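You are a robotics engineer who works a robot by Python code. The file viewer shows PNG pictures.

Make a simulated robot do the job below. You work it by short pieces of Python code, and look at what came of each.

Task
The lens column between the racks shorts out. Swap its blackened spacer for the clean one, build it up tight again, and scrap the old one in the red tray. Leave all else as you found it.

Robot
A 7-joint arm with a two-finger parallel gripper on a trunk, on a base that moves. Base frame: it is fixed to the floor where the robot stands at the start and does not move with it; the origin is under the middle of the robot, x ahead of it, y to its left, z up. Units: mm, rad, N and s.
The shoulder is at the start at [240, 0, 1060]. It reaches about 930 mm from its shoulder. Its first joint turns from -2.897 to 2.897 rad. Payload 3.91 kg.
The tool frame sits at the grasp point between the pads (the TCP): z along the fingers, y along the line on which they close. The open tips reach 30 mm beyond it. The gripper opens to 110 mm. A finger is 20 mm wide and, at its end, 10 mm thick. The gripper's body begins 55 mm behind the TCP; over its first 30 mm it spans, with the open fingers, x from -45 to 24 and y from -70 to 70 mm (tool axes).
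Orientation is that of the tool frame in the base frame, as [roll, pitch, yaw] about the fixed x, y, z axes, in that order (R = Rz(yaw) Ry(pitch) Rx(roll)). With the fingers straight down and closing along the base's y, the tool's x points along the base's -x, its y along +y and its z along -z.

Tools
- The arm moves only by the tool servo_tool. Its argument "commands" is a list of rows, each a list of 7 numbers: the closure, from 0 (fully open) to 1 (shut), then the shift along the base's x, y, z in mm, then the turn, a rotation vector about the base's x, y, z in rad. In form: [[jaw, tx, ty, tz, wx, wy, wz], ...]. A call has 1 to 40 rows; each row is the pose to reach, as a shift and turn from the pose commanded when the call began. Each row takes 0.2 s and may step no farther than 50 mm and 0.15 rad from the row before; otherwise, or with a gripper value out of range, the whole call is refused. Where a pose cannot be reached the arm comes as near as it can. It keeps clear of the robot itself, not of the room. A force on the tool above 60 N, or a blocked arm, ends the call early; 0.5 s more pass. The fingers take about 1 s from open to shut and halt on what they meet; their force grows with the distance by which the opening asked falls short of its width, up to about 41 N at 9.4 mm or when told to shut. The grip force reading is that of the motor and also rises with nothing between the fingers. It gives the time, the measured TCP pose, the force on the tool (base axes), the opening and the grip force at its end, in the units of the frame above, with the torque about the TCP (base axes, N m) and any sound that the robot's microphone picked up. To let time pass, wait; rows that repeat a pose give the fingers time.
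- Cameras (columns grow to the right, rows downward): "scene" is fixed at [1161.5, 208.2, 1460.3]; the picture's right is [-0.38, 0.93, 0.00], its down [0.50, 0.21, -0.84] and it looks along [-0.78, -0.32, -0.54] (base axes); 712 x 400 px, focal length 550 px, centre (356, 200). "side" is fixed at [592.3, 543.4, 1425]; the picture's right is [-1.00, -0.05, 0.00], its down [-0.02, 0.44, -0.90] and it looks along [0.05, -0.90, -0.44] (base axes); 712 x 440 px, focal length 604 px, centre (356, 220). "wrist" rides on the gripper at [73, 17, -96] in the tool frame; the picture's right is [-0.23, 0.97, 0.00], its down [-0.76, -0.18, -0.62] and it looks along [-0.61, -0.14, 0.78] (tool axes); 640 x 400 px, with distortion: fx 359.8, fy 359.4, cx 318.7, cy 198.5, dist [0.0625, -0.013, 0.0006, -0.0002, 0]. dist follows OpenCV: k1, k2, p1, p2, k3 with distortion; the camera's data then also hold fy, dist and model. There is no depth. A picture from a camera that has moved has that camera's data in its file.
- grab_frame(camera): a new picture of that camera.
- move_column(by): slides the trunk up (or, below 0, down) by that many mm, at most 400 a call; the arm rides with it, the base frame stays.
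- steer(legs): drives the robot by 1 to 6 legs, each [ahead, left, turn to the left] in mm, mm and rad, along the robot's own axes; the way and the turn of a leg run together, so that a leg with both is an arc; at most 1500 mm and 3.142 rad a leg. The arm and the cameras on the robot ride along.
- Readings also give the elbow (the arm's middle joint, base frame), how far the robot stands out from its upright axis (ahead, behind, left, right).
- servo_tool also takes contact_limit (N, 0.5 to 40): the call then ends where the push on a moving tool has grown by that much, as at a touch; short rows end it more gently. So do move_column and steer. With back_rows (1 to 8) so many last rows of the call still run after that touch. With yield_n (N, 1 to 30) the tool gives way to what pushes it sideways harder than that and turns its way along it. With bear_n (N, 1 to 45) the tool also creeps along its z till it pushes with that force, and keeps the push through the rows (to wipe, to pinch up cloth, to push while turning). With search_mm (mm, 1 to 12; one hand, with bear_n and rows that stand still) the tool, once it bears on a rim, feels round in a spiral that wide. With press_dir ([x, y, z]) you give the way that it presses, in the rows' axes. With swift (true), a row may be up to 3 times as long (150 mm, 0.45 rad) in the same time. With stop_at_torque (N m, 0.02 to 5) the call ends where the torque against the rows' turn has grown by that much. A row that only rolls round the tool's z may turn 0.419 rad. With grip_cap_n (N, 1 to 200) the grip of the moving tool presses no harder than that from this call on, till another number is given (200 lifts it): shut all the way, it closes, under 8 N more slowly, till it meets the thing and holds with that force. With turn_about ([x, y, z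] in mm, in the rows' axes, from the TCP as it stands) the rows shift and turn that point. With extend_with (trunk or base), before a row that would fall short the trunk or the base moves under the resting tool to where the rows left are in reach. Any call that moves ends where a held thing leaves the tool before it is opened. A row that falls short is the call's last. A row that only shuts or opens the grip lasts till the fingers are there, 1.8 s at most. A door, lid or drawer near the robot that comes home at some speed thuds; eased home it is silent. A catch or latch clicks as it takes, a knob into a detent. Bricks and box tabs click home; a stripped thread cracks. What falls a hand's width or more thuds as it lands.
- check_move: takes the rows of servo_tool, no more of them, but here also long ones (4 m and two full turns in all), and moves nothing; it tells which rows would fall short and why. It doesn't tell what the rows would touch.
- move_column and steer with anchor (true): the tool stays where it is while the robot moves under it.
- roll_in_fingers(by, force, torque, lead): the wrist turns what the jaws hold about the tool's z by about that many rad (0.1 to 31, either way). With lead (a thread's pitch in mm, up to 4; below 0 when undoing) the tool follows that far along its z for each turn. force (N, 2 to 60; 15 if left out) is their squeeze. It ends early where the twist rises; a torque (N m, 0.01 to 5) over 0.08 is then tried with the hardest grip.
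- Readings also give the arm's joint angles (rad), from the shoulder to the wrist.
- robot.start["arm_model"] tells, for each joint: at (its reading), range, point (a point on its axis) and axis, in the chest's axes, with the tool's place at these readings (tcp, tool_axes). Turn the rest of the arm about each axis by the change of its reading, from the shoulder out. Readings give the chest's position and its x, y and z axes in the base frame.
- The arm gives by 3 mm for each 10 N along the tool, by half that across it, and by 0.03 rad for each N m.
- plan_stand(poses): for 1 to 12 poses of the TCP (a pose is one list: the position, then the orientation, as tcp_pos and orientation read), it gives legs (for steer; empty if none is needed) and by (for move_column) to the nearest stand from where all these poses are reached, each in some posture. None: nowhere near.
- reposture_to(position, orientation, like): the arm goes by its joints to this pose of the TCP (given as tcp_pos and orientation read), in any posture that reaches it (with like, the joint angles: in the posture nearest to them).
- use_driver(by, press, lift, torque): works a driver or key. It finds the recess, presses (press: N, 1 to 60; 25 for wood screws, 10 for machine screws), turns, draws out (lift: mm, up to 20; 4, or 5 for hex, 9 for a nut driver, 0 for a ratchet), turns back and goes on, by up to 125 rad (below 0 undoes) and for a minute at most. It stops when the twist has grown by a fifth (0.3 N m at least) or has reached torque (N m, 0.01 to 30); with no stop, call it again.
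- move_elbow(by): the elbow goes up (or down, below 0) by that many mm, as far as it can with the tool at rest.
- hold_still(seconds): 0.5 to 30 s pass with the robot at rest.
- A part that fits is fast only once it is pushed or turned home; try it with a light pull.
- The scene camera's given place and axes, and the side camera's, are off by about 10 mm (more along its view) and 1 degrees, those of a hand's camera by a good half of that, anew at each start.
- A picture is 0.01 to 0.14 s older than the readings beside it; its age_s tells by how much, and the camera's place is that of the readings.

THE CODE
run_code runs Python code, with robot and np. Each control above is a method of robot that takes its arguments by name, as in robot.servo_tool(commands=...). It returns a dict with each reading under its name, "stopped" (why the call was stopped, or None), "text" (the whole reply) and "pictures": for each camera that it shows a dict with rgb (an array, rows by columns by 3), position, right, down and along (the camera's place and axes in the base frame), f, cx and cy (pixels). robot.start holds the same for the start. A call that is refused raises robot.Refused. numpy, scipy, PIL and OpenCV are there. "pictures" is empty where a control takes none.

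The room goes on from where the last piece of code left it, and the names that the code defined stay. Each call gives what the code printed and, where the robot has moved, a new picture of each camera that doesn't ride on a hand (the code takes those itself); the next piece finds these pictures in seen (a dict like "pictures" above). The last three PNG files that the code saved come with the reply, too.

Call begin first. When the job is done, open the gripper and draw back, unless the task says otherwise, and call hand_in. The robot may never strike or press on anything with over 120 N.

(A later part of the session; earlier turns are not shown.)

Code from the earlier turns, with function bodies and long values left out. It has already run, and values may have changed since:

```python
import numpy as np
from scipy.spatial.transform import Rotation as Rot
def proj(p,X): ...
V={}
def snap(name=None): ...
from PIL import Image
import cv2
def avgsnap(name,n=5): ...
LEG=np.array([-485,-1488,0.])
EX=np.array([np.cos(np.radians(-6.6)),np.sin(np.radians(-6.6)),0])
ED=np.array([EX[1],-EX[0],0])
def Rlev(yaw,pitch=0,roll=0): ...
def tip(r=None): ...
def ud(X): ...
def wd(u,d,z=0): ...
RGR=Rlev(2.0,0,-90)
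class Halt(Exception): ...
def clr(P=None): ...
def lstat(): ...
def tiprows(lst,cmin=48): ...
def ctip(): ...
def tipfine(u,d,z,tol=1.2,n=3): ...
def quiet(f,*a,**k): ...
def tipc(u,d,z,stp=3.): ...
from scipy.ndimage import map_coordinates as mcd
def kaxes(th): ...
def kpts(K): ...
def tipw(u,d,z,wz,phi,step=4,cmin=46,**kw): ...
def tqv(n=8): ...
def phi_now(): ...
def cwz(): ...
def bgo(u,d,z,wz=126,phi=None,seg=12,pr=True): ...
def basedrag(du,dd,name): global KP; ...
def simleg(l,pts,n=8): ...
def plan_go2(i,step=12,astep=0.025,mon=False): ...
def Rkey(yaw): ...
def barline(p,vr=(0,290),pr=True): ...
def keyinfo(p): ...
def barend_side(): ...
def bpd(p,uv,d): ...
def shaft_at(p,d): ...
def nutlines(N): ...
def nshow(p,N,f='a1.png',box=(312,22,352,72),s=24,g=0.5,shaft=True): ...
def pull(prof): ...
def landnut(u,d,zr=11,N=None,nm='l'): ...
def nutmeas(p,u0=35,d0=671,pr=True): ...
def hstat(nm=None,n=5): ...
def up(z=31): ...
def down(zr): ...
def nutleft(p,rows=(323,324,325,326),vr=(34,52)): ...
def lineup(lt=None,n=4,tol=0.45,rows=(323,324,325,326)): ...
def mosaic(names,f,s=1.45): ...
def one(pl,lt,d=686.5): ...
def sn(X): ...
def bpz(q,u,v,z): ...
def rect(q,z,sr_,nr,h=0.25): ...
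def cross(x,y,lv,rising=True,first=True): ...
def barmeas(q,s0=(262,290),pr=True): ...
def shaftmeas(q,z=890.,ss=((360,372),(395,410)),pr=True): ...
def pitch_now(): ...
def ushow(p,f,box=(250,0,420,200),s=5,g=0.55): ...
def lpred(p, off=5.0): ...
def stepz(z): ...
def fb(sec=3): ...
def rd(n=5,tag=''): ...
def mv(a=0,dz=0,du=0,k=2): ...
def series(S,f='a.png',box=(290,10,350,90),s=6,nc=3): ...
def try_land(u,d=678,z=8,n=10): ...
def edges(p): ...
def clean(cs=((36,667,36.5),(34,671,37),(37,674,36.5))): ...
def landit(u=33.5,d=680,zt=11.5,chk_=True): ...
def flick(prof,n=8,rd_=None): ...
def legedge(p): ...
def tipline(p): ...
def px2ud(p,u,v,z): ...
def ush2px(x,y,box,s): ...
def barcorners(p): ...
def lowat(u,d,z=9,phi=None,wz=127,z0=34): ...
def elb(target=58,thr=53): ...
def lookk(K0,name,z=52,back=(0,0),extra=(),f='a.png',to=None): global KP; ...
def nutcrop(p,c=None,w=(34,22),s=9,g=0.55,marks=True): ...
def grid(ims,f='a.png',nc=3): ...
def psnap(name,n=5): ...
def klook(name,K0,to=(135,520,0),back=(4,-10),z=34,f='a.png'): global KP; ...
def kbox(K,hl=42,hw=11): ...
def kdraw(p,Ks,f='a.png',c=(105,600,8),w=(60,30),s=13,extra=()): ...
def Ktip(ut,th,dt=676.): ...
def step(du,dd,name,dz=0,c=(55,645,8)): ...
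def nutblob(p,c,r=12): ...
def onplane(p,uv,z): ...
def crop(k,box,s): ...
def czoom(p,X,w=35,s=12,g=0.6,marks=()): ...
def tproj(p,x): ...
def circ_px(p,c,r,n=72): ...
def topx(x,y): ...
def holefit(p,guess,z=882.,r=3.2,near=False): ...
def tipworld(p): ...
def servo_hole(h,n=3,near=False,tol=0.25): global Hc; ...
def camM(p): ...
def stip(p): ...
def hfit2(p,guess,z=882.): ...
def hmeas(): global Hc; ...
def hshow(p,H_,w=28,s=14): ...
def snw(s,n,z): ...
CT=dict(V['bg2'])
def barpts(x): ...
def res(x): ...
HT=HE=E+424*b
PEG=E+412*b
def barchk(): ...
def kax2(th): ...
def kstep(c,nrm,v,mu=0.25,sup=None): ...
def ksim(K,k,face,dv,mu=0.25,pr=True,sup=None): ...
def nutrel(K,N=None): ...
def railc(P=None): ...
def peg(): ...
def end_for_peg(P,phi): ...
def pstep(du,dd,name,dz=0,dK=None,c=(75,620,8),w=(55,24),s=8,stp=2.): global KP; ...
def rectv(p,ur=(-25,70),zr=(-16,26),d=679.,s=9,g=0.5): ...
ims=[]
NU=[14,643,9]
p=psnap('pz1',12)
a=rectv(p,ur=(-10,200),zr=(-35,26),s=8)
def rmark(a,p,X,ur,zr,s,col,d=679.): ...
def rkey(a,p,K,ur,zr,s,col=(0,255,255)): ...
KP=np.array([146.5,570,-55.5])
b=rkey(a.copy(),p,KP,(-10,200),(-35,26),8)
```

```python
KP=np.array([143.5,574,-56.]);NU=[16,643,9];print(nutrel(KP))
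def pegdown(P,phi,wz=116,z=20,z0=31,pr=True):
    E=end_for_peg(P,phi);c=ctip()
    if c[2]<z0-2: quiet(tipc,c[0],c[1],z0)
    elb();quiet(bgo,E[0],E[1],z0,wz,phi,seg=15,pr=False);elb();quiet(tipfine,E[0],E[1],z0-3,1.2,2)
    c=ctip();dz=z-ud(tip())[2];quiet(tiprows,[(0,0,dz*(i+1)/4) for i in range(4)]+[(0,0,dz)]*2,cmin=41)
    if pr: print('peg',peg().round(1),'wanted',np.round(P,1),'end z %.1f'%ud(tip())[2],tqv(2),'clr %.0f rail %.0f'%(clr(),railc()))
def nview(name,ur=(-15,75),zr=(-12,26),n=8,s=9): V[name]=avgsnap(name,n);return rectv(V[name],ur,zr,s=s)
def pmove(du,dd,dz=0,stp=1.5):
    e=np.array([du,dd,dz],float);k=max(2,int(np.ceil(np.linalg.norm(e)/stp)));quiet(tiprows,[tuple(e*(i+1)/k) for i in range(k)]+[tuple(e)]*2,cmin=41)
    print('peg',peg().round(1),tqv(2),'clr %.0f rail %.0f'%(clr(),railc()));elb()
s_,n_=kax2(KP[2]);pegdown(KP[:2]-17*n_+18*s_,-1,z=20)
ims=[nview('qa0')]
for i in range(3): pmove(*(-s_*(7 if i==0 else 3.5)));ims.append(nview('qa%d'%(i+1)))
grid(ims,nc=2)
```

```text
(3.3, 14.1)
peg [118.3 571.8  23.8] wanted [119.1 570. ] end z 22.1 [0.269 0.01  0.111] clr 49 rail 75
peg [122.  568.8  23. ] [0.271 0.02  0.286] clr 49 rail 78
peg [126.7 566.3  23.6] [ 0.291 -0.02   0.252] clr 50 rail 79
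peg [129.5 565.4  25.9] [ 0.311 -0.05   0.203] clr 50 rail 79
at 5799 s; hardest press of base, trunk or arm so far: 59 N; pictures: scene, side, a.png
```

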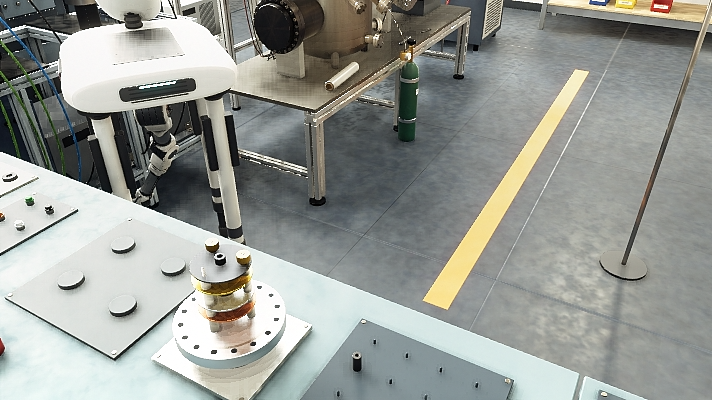

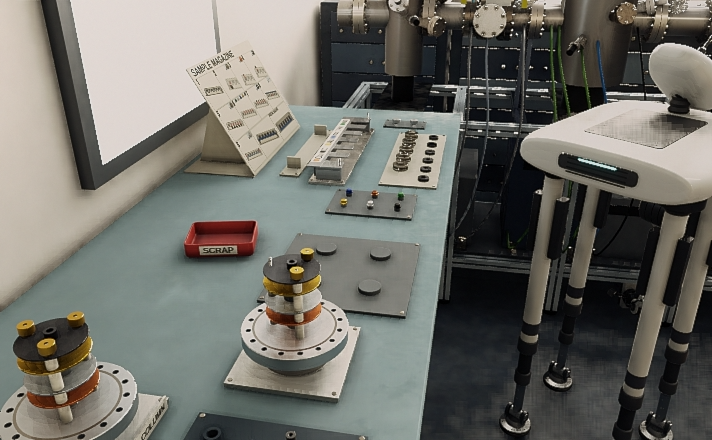

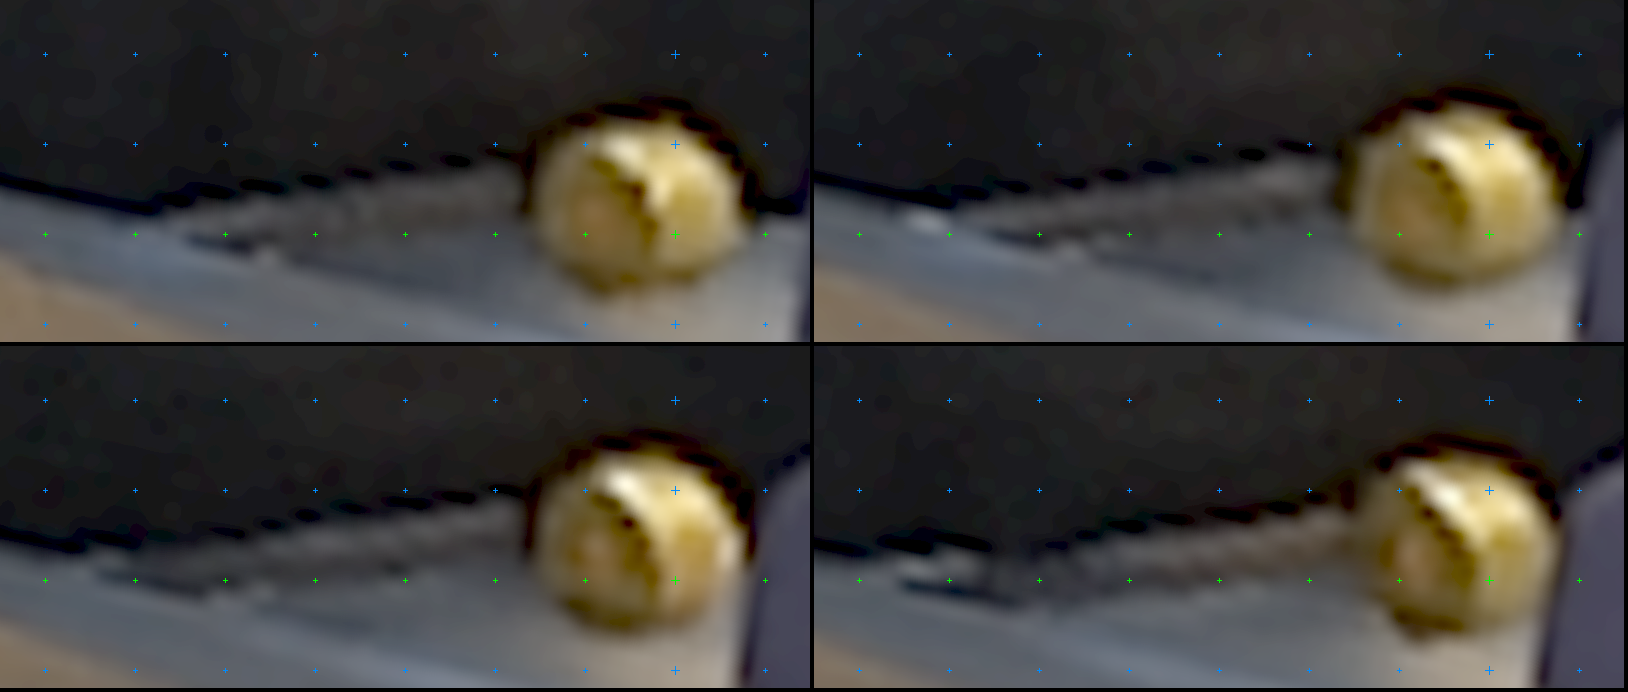

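```python
def kview(name,K,to=(125,480,0),ur=(-10,200),zr=(-35,26),s=8,dz=None,z=14,move=True,f='a.png'):
    if move:
        c=ctip()
        if c[2]<29: quiet(tipc,c[0],c[1],31)
        elb();quiet(bgo,to[0],to[1]+30,30,120,to[2],seg=20,pr=False);elb();quiet(bgo,to[0],to[1],z,122,to[2],seg=15,pr=False);elb()
    p=avgsnap(name,10) if move else V[name];p=plfix(p);V[name]=p
    a=rectv(p,ur,zr,s=s);b=rkey(a.copy(),p,K,ur,zr,s);grid([a,b],nc=1,f=f);return p
def plfix(p,us=None,pr=True):
    """pitch the camera so that the visible floor/plinth border lies at z=0, d=679"""
    us=np.arange(-400,420,3.) if us is None else us;zs=np.arange(-9,9,0.2);I=p['rgb'].astype(float);G=I.mean(2);Y=I[...,0]-I[...,2];out=[]
    K=np.array([[p['f'],0,p['cx']],[0,p['fy'],p['cy']],[0,0,1]])
    for u in us:
        X=LEG+u*EX+679*ED+zs[:,None]*np.array([0,0,1.]);Yc=(X-p['position'])@camM(p)
        if Yc[:,2].min()<50: continue
        uv=cv2.projectPoints(Yc,np.zeros(3),np.zeros(3),K,np.array(p['dist']))[0][:,0]
        if uv[:,1].min()<1 or uv[:,1].max()>160: continue
        v=mcd(G,uv.T[::-1],order=1);y=mcd(Y,uv.T[::-1],order=1);top=v[-15:].mean()
        if top>9 or v[-25:].max()>14 or y.max()>6: continue
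        k=np.nonzero(v>top+8)[0]
        if not len(k) or k.max()<12: continue
        k=k.max();lo=v[max(0,k-18):max(1,k-8)].mean();kk=np.nonzero(v>(lo+top)/2)[0]
        if len(kk) and lo>top+12: out.append((u,zs[kk.max()]))
    out=np.array(out)
    if len(out)<4: print('no plinth line');return p
    z=out[:,1];e=max(z,key=lambda t:(np.abs(z-t)<0.6).sum());g_=np.abs(z-e)<0.8;e=z[g_].mean();um=out[g_,0].mean()
    o=p['position'];d1=wd(um,679,e)-o;d0=wd(um,679,0)-o;R=Rot.from_rotvec(np.cross(d1/np.linalg.norm(d1),d0/np.linalg.norm(d0)));q=dict(p)
    for k in('right','down','along'): q[k]=R.apply(p[k])
    if pr: print('plinth %.1f from %d of %d, u %.0f..%.0f'%(e,g_.sum(),len(z),out[g_,0].min(),out[g_,0].max()))
    return q
kview('qb0',KP);
```

```text
plinth 1.9 from 25 of 26, u -124..98
at 5809 s; hardest press of base, trunk or arm so far: 59 N; pictures: scene, side, a.png
```

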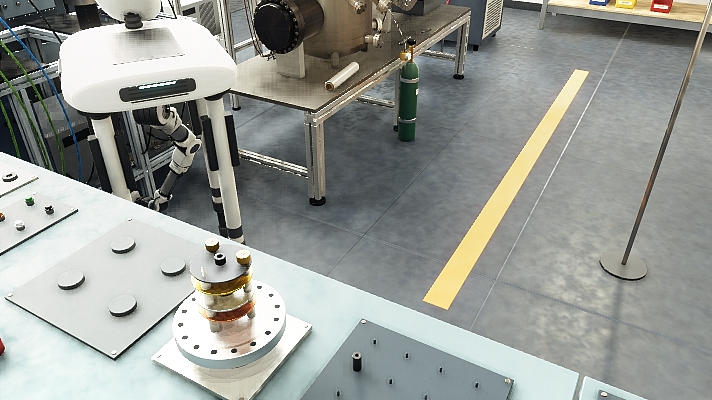

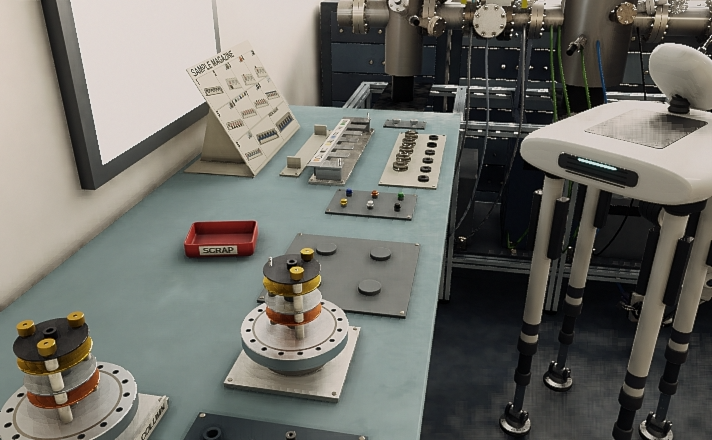

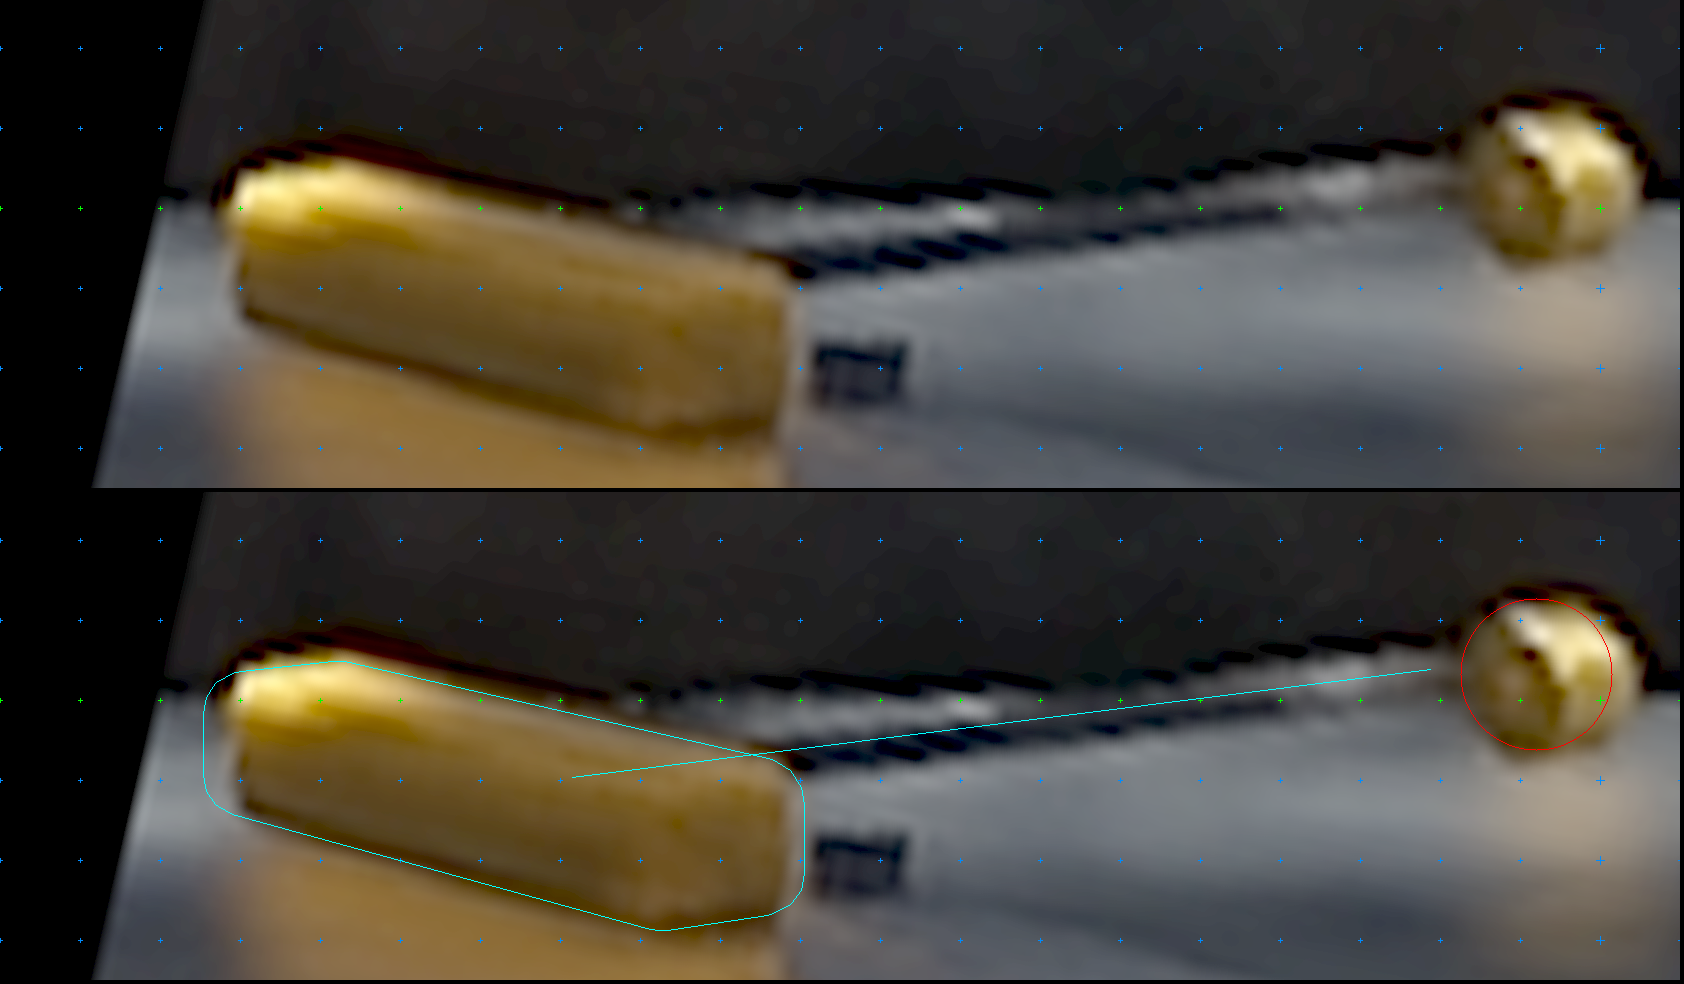

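```python
KP=np.array([145,573,-58.]);print(nutrel(KP))
def settle(t0=0.17,n=5):
    for i in range(n):
        t=tqv(2)[0]
        if t<t0: break
        quiet(tiprows,[(0,0,-0.8),(0,0,-1.6),(0,0,-1.6)],cmin=41)
    print('end z %.1f torque %.2f peg'%(ud(tip())[2],t),peg().round(1))
s_,n_=kax2(KP[2]);pegdown(KP[:2]-14*n_+19*s_,-1,z=20);settle()
ims=[nview('qc0')]
for i in range(3): pmove(*(-s_*(7 if i==0 else 3.5)));ims.append(nview('qc%d'%(i+1)))
grid(ims,nc=2)
```

```text
(5.5, 9.0)
q [ 0.58  0.81 -2.4   1.06 -1.75 -0.84 -1.8 ] h 687.3 clr 43 base [ 376. -611.] el [  14. -314.  419.] wr [  84.3 -126.2  119.1] phi -0.21 pitch -7.75 tip [124.1 505.5  31.2]

Traceback (most recent call last):
  File "code598", line 8, in <module>
    s_,n_=kax2(KP[2]);pegdown(KP[:2]-14*n_+19*s_,-1,z=20);settle()
                      ~~~~~~~^^^^^^^^^^^^^^^^^^^^^^^^^^^^
  File "code596", line 5, in pegdown
    elb();quiet(bgo,E[0],E[1],z0,wz,phi,seg=15,pr=False);elb();quiet(tipfine,E[0],E[1],z0-3,1.2,2)
          ~~~~~^^^^^^^^^^^^^^^^^^^^^^^^^^^^^^^^^^^^^^^^^
  File "code270", line 13, in quiet
    with contextlib.redirect_stdout(b): return f(*a,**k)
                                               ~^^^^^^^^
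  File "code320", line 8, in bgo
    if cs[-1]<43.5: lstat();raise Halt('clearance')
                            ^^^^^^^^^^^^^^^^^^^^^^^
Halt: clearance
at 5814 s; hardest press of base, trunk or arm so far: 59 N; pictures: scene, side
```

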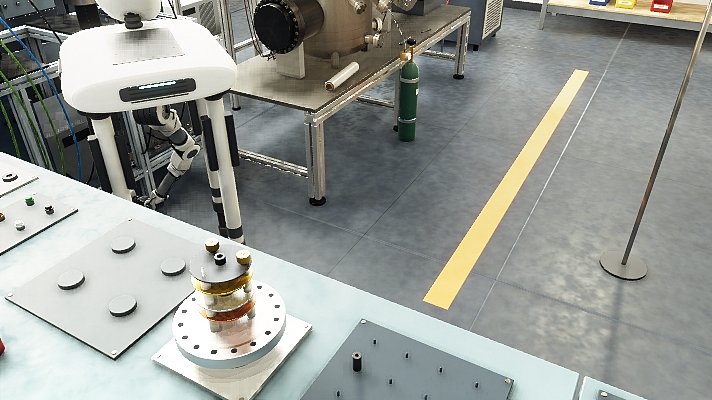

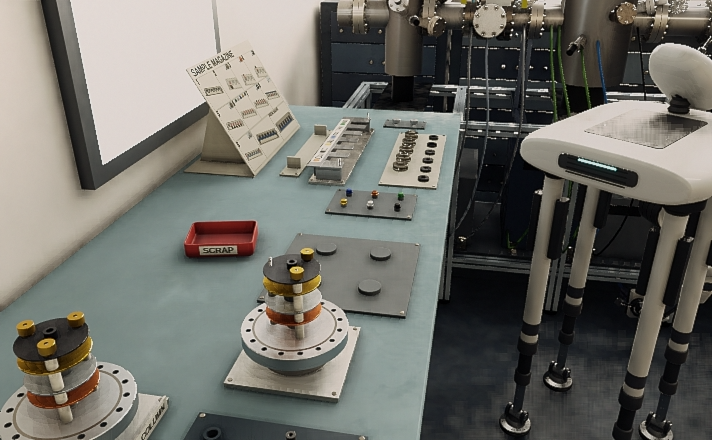

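```python
def bgo(u,d,z,wz=126,phi=None,seg=12,pr=True):
    elb();a=np.array([*ctip(),cwz(),phi_now()]);b=np.array([u,d,z,wz,a[4] if phi is None else phi]);k=max(1,int(np.ceil(max(np.abs((b-a)[:2]).max()/seg,abs(b[2]-a[2])/35,abs(b[3]-a[3])/15,abs(b[4]-a[4])/1.5))));cs=[]
    for i in range(k):
        quiet(tipw,*(a+(b-a)*(i+1)/k),step=6,cmin=42);cs.append(clr())
        if cs[-1]<41: lstat();raise Halt('clearance')
        if railc()<43: lstat();raise Halt('rail')
        elb(thr=50)
    if pr: print('min clr %.0f'%min(cs));lstat()
s_,n_=kax2(KP[2]);pegdown(KP[:2]-14*n_+19*s_,-1,z=20);settle()
ims=[nview('qc0')]
for i in range(3): pmove(*(-s_*(7 if i==0 else 3.5)));ims.append(nview('qc%d'%(i+1)))
grid(ims,nc=2)
```

```text
peg [121.  573.8  19.7] wanted [121.5 571.2] end z 17.9 [ 0.197 -0.01  -0.392] clr 47 rail 73
end z 17.3 torque 0.08 peg [121.  573.7  19.1]
peg [126.3 569.6  19. ] [-0.129 -0.185  0.06 ] clr 45 rail 78
peg [130.5 568.2  18.5] [-0.084 -0.04   0.586] clr 48 rail 78
peg [131.7 566.1  18.2] [-0.184 -0.11  -0.082] clr 52 rail 78
at 5844 s; hardest press of base, trunk or arm so far: 59 N; pictures: scene, side, a.png
```

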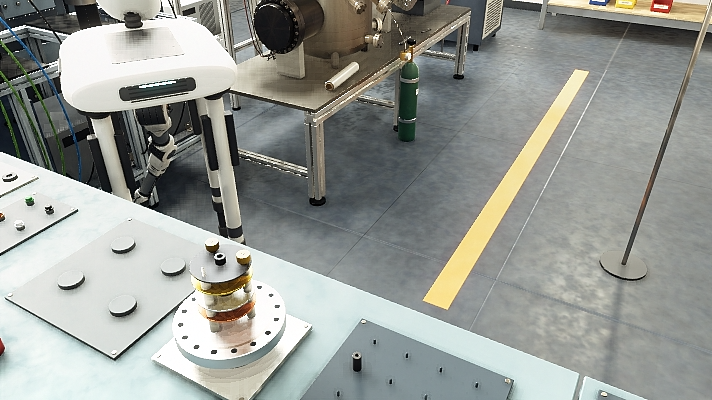

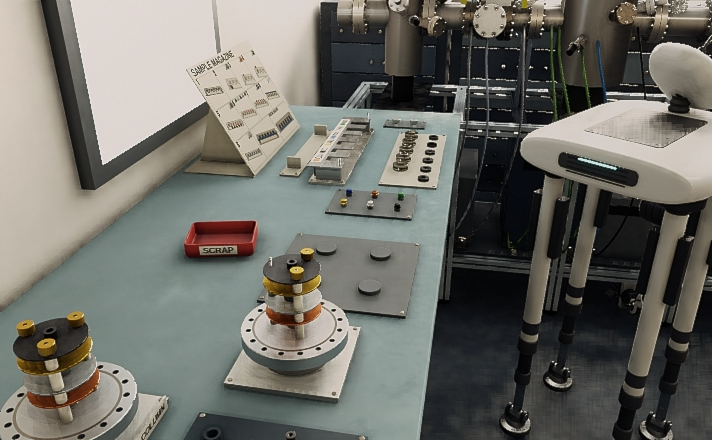

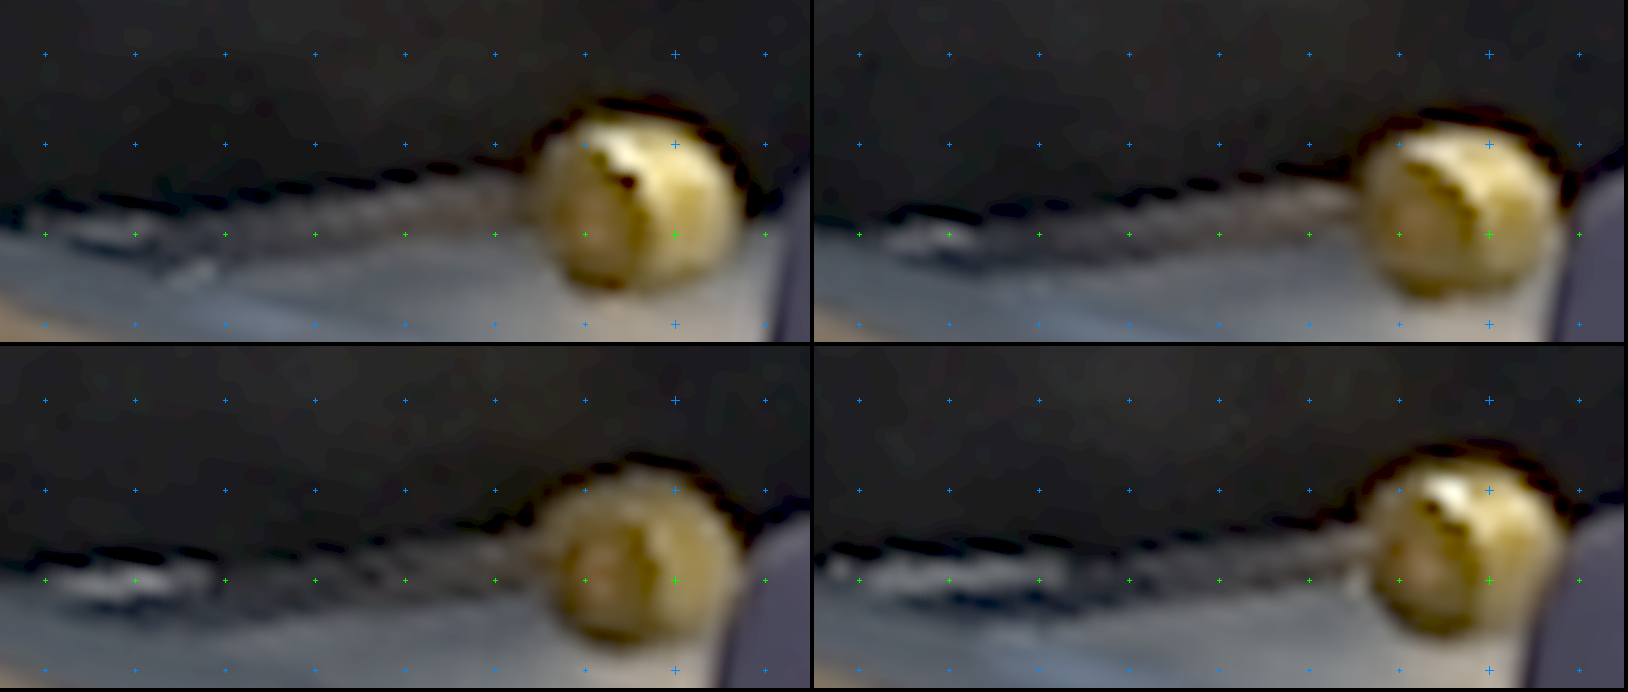

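```python
quiet(tiprows,[(-1,0.6,0),(-2,1.2,1),(-2,1.2,6),(-2,1.2,13),(-2,1.2,13)],cmin=41)
KP=np.array([150.5,568,-61.]);print(nutrel(KP),ud(kpts(KP)['tip']));kview('qd0',KP,to=(135,480,0));
```

```text
(13.0, -0.4) [ 27.17862129 636.35815645   8.        ]
plinth 2.2 from 31 of 34, u -112..188
at 5858 s; hardest press of base, trunk or arm so far: 59 N; pictures: scene, side, a.png
```

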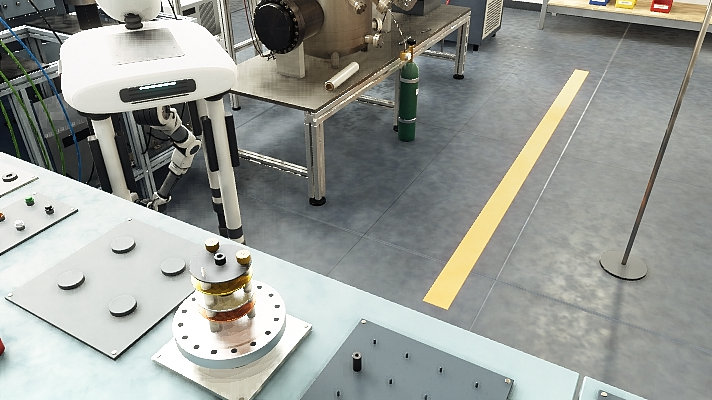

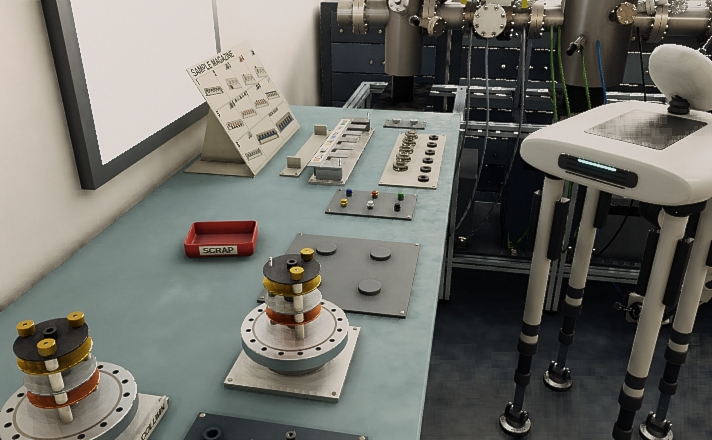

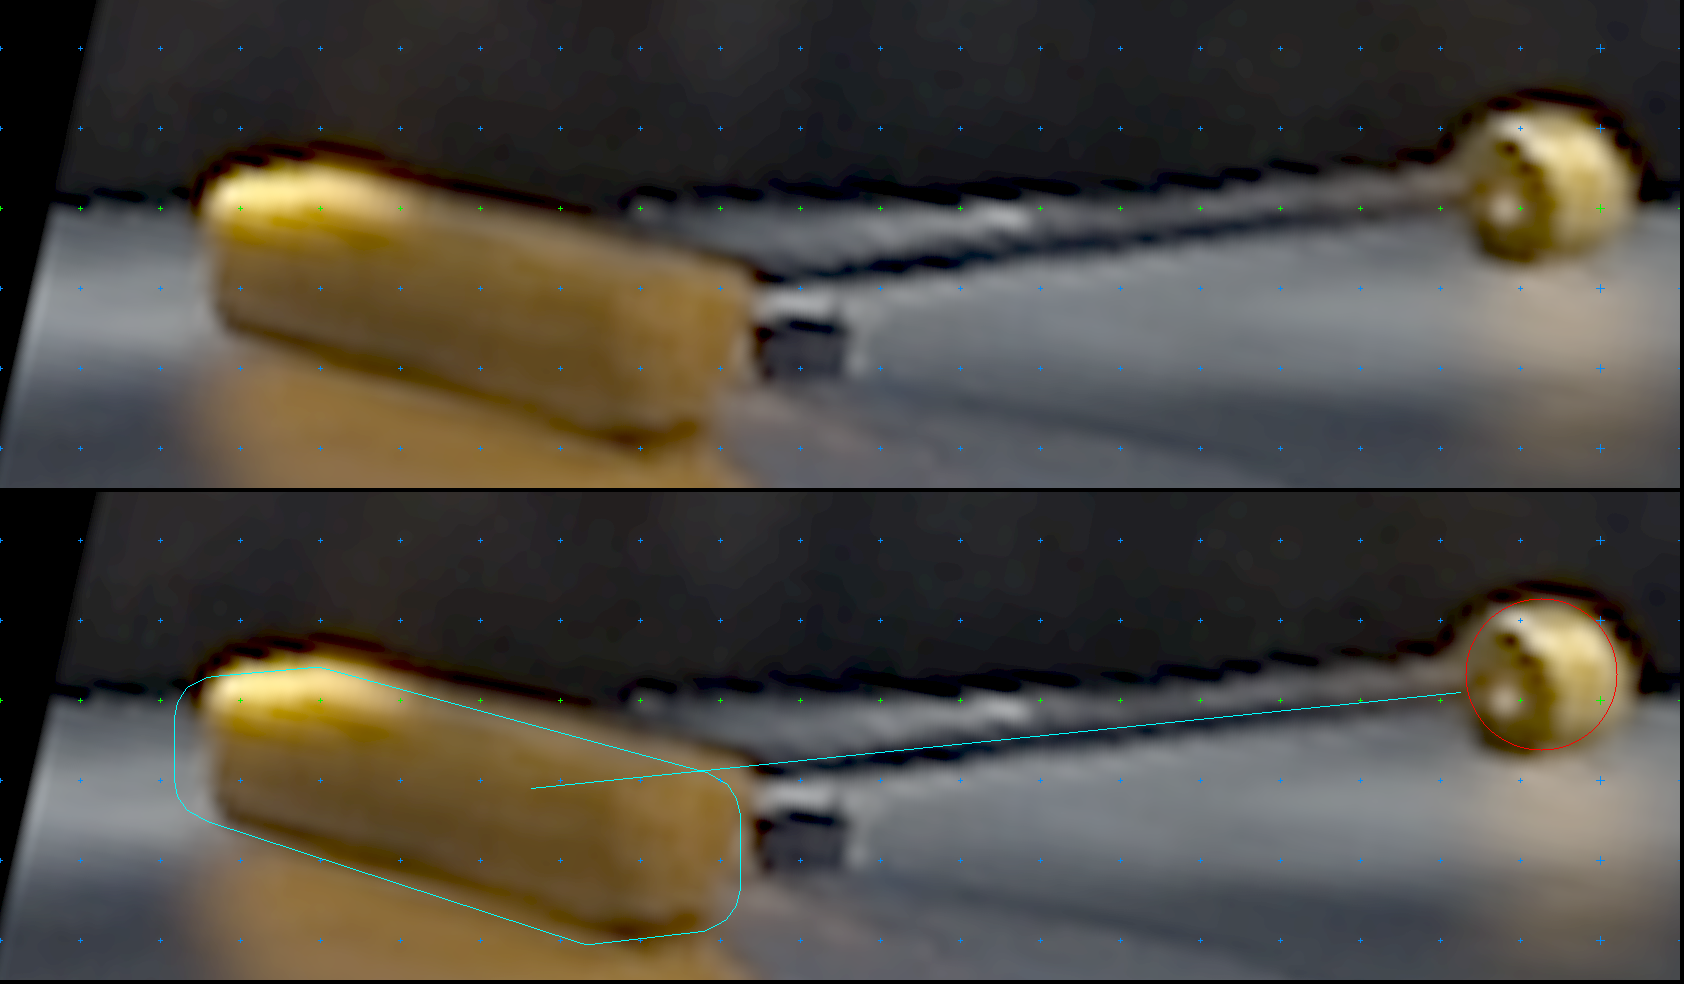

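```python
KP=np.array([148.5,574,-61.]);ROLL=0.
def Rrig(yaw,pitch=0): return Rlev(yaw,pitch,ROLL)*Rlev(-8.85,0).inv()*RGR
for ROLL in(-10.,10.): print(ROLL,Rrig(-96.6,-8).apply(CT['position']).round(0))
ROLL=0.;sg=1 if (Rlev(-96.6,-8,10)*Rlev(-8.85,0).inv()*RGR).apply(CT['position'])[2]>Rrig(-96.6,-8).apply(CT['position'])[2] else -1
def setroll(t,wz=112):
    global ROLL
    n=int(np.ceil(abs(t-ROLL)/4));r0=ROLL
    for i in range(n):
        ROLL=r0+(t-r0)*(i+1)/n;c=ctip();elb();quiet(tipw,c[0],c[1],c[2],wz,phi_now(),step=6,cmin=42)
    elb()
bgo(160,530,31,114,0,seg=15);setroll(sg*12.);bgo(173,560,30,112,1,seg=15);lstat()
quiet(tipfine,173,565,12,1.2,2);print(ud(tip()).round(1),tqv(2),'cam',ud(snap()['position']).round(0))
ims=[nview('qe0')];p=V['qe0'];grid(ims,nc=1);ushow(p,'a1.png',box=(270,0,400,200),s=6)
```

```text
-10.0 [66. 98. 23.]
10.0 [60. 96. 41.]
min clr 46
q [ 0.35  0.83 -2.45  0.99 -1.51 -0.95 -1.84] h 688.3 clr 53 base [ 376. -611.] el [  37. -267.  426.] wr [ 117.  -103.1  112.3] phi 0.10 pitch -7.32 tip [160.3 529.   29. ]
min clr 47
q [ 0.21  0.84 -2.44  0.87 -1.44 -0.99 -1.55] h 685.8 clr 56 base [ 376. -611.] el [  60. -237.  426.] wr [121.8 -73.8 109.7] phi 0.80 pitch -7.73 tip [172.3 558.4  30.7]
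q [ 0.21  0.84 -2.44  0.87 -1.44 -0.99 -1.55] h 685.8 clr 56 base [ 376. -611.] el [  60. -237.  426.] wr [121.8 -73.8 109.7] phi 0.80 pitch -7.73 tip [172.3 558.4  30.7]
[172.5 565.5  13.3] [ 0.307  0.005 -0.864] cam [208.  32. 129.]
at 5884 s; hardest press of base, trunk or arm so far: 59 N; pictures: scene, side, a.png, a1.png
```

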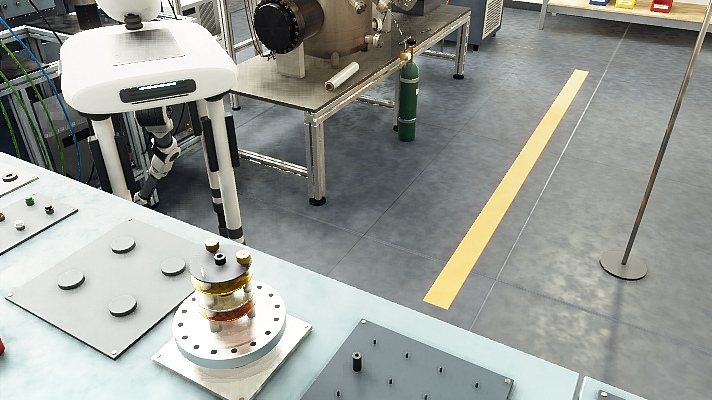

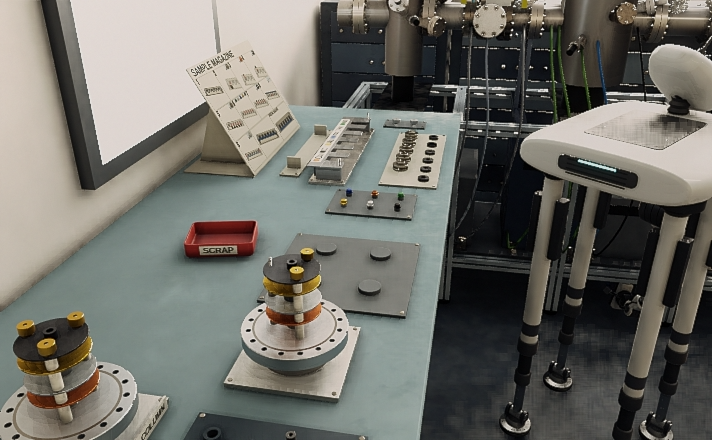

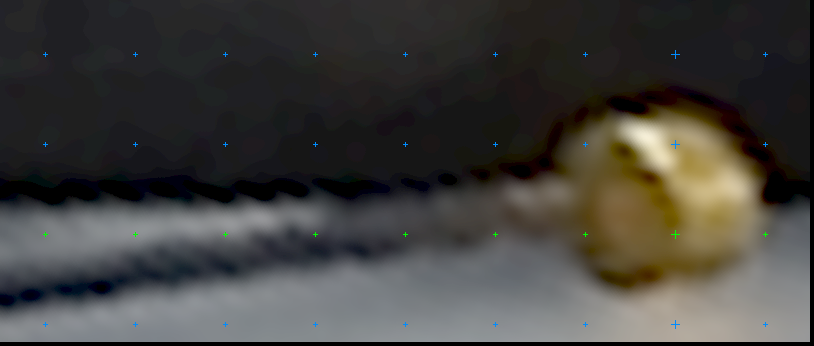

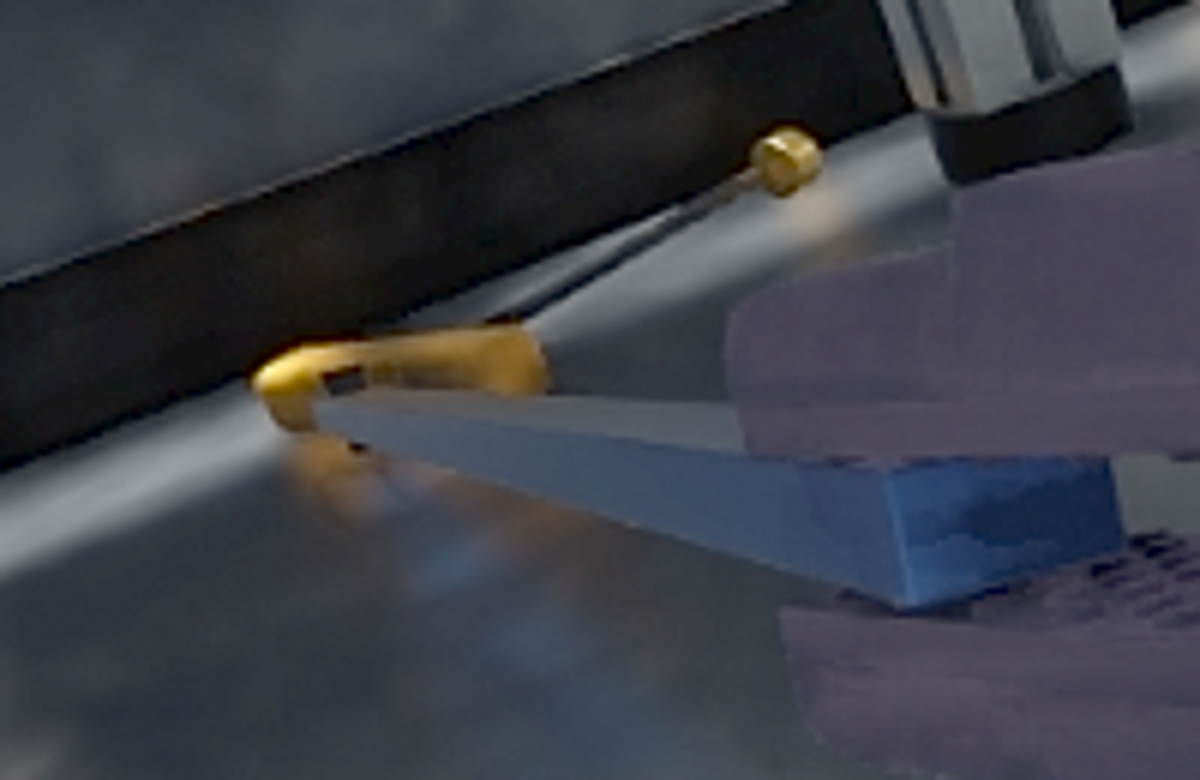

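```python
s_,n_=kax2(KP[2]);ims=[]
def nv2(name,ur=(-25,40),zr=(-10,22)): return nview(name,ur,zr,n=6,s=9)
pmove(*(s_*5),dz=-2);ims.append(nv2('qe1'))
for i in range(5): pmove(*(s_*2.3),stp=0.8);ims.append(nv2('qe%d'%(i+2)))
grid(ims,nc=3)
```

```text
peg [169.  556.   13.7] [ 0.297  0.04  -0.501] clr 45 rail 89
peg [167.6 556.3  13.2] [0.286 0.085 0.063] clr 44 rail 88
peg [163.5 559.4  14.2] [ 0.29   0.045 -0.385] clr 50 rail 86
peg [162.4 559.3  13.5] [0.301 0.06  0.203] clr 45 rail 86
peg [161.2 560.1  13.7] [0.287 0.1   0.31 ] clr 44 rail 85
peg [159.5 560.7  13.6] [ 0.307  0.02  -0.128] clr 46 rail 85
at 5903 s; hardest press of base, trunk or arm so far: 59 N; pictures: scene, side, a.png
```

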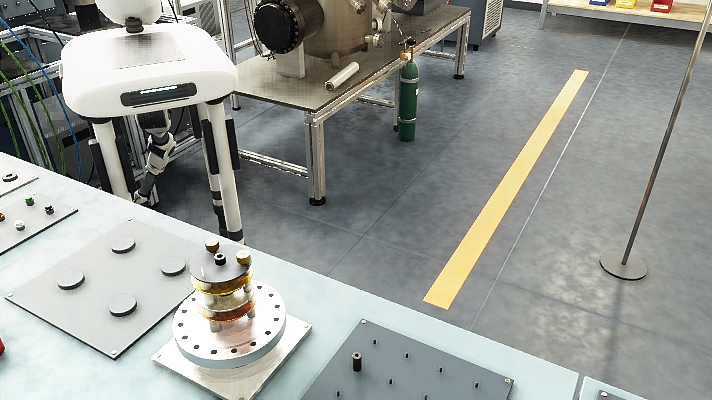

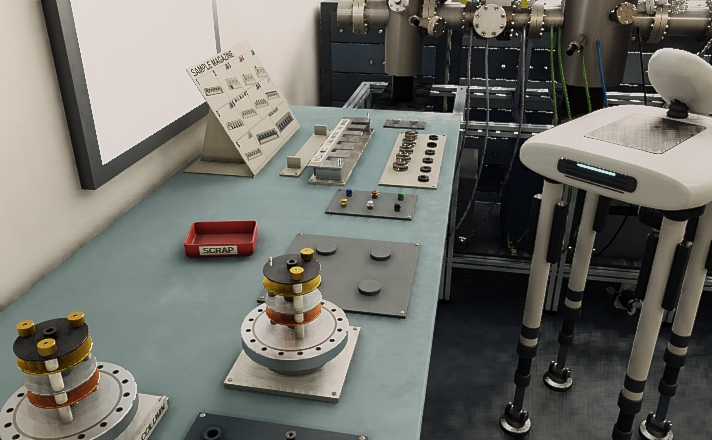

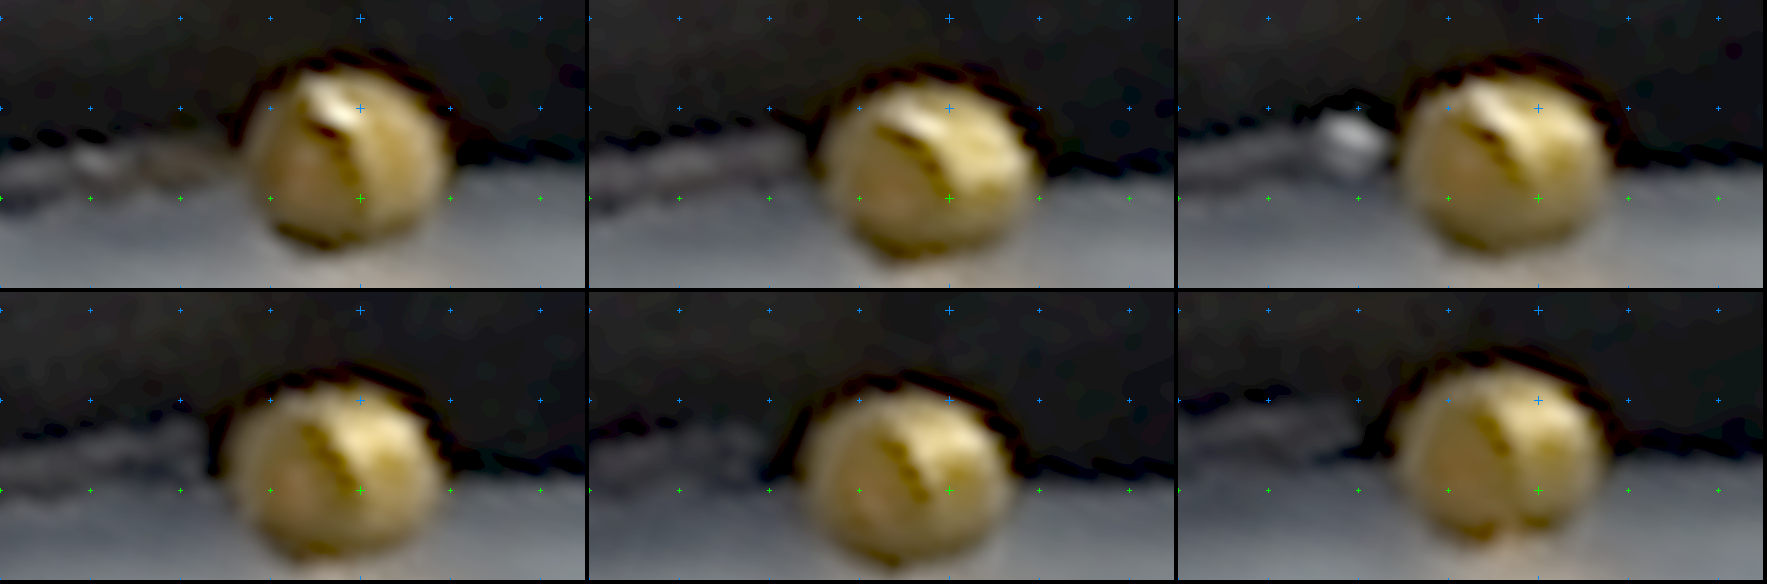

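```python
print(ud(tip()).round(1));TE=ud(tip());quiet(tiprows,[(2,-1,0),(4,-2,0),(6,-3,4),(6,-3,12),(6,-3,20),(6,-3,20)],cmin=41)
KP=np.array([141,577,-53.]);kview('qf0',KP,to=(135,480,0));
```

```text
[159.3 573.8  12. ]
plinth 0.5 from 32 of 41, u -139..182
at 5917 s; hardest press of base, trunk or arm so far: 59 N; pictures: scene, side, a.png
```

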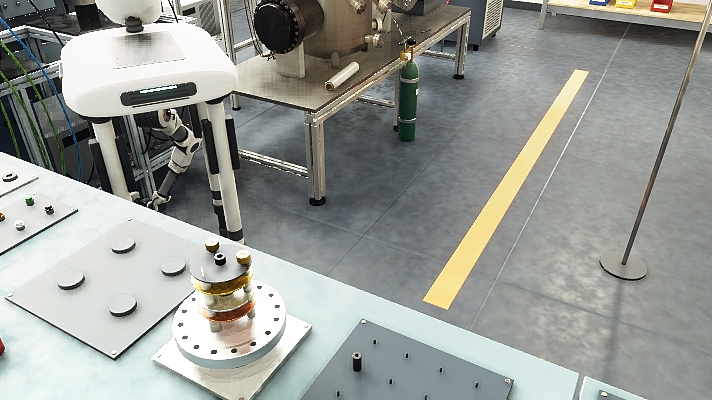

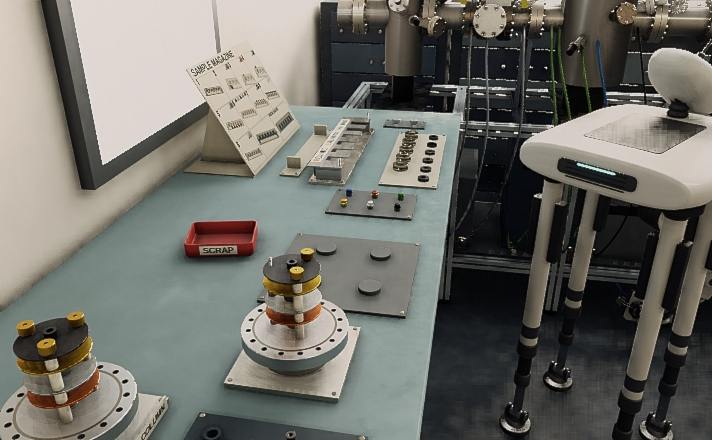

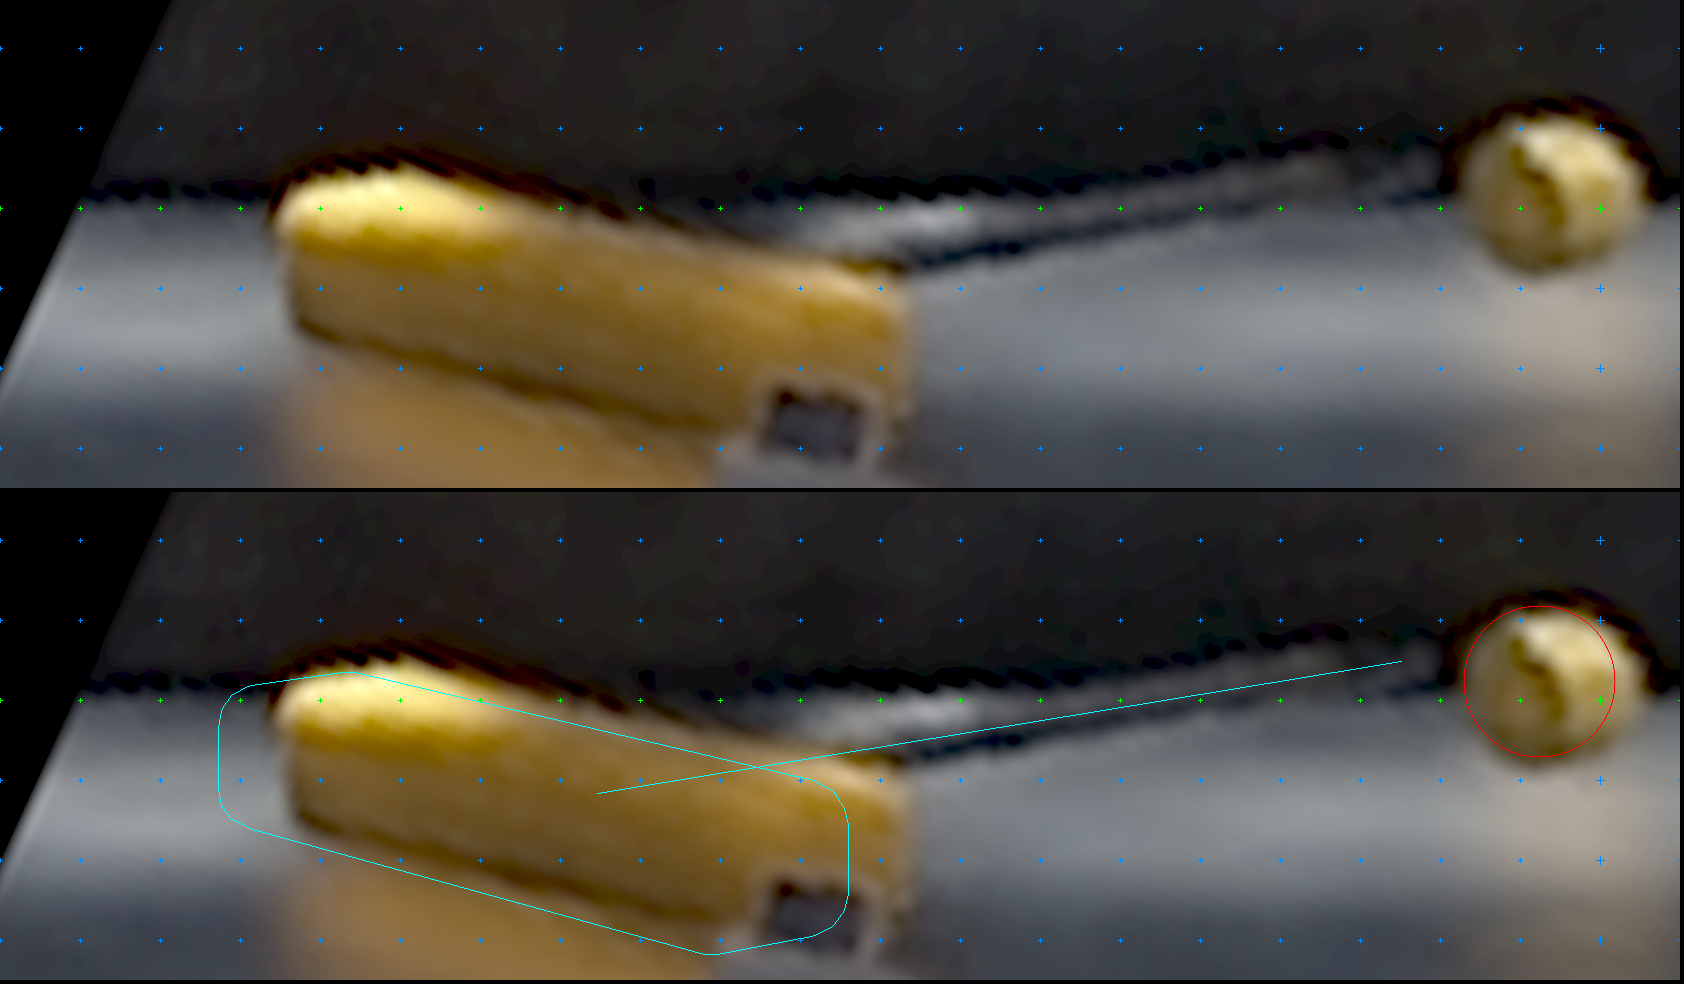

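```python
ims=[]
for k in ['bg2','pw0','py4','pz1','qd0','qf0']:
    a=V[k]['rgb'][25:215,280:370];a=np.array(Image.fromarray((255*(a/255.)**0.55).astype(np.uint8)).resize((540,1140),Image.BICUBIC))
    for X,c in [(PEG+[0,7,0],(255,0,0)),(HT,(0,255,0)),(PEG-[0,9.6,0],(255,0,0))]: t=(proj(CT,X)-[280,25]+.5)*6;cv2.drawMarker(a,(int(t[0]),int(t[1])),c,cv2.MARKER_CROSS,13,1)
    ims.append(np.rot90(a).copy()[100:440])
grid([i[:,:900] if False else np.concatenate([i[:,40:420],i[:,620:1050]],1) for i in ims],nc=2)
```

```text
at 5917 s; hardest press of base, trunk or arm so far: 59 N; pictures: a.png
```

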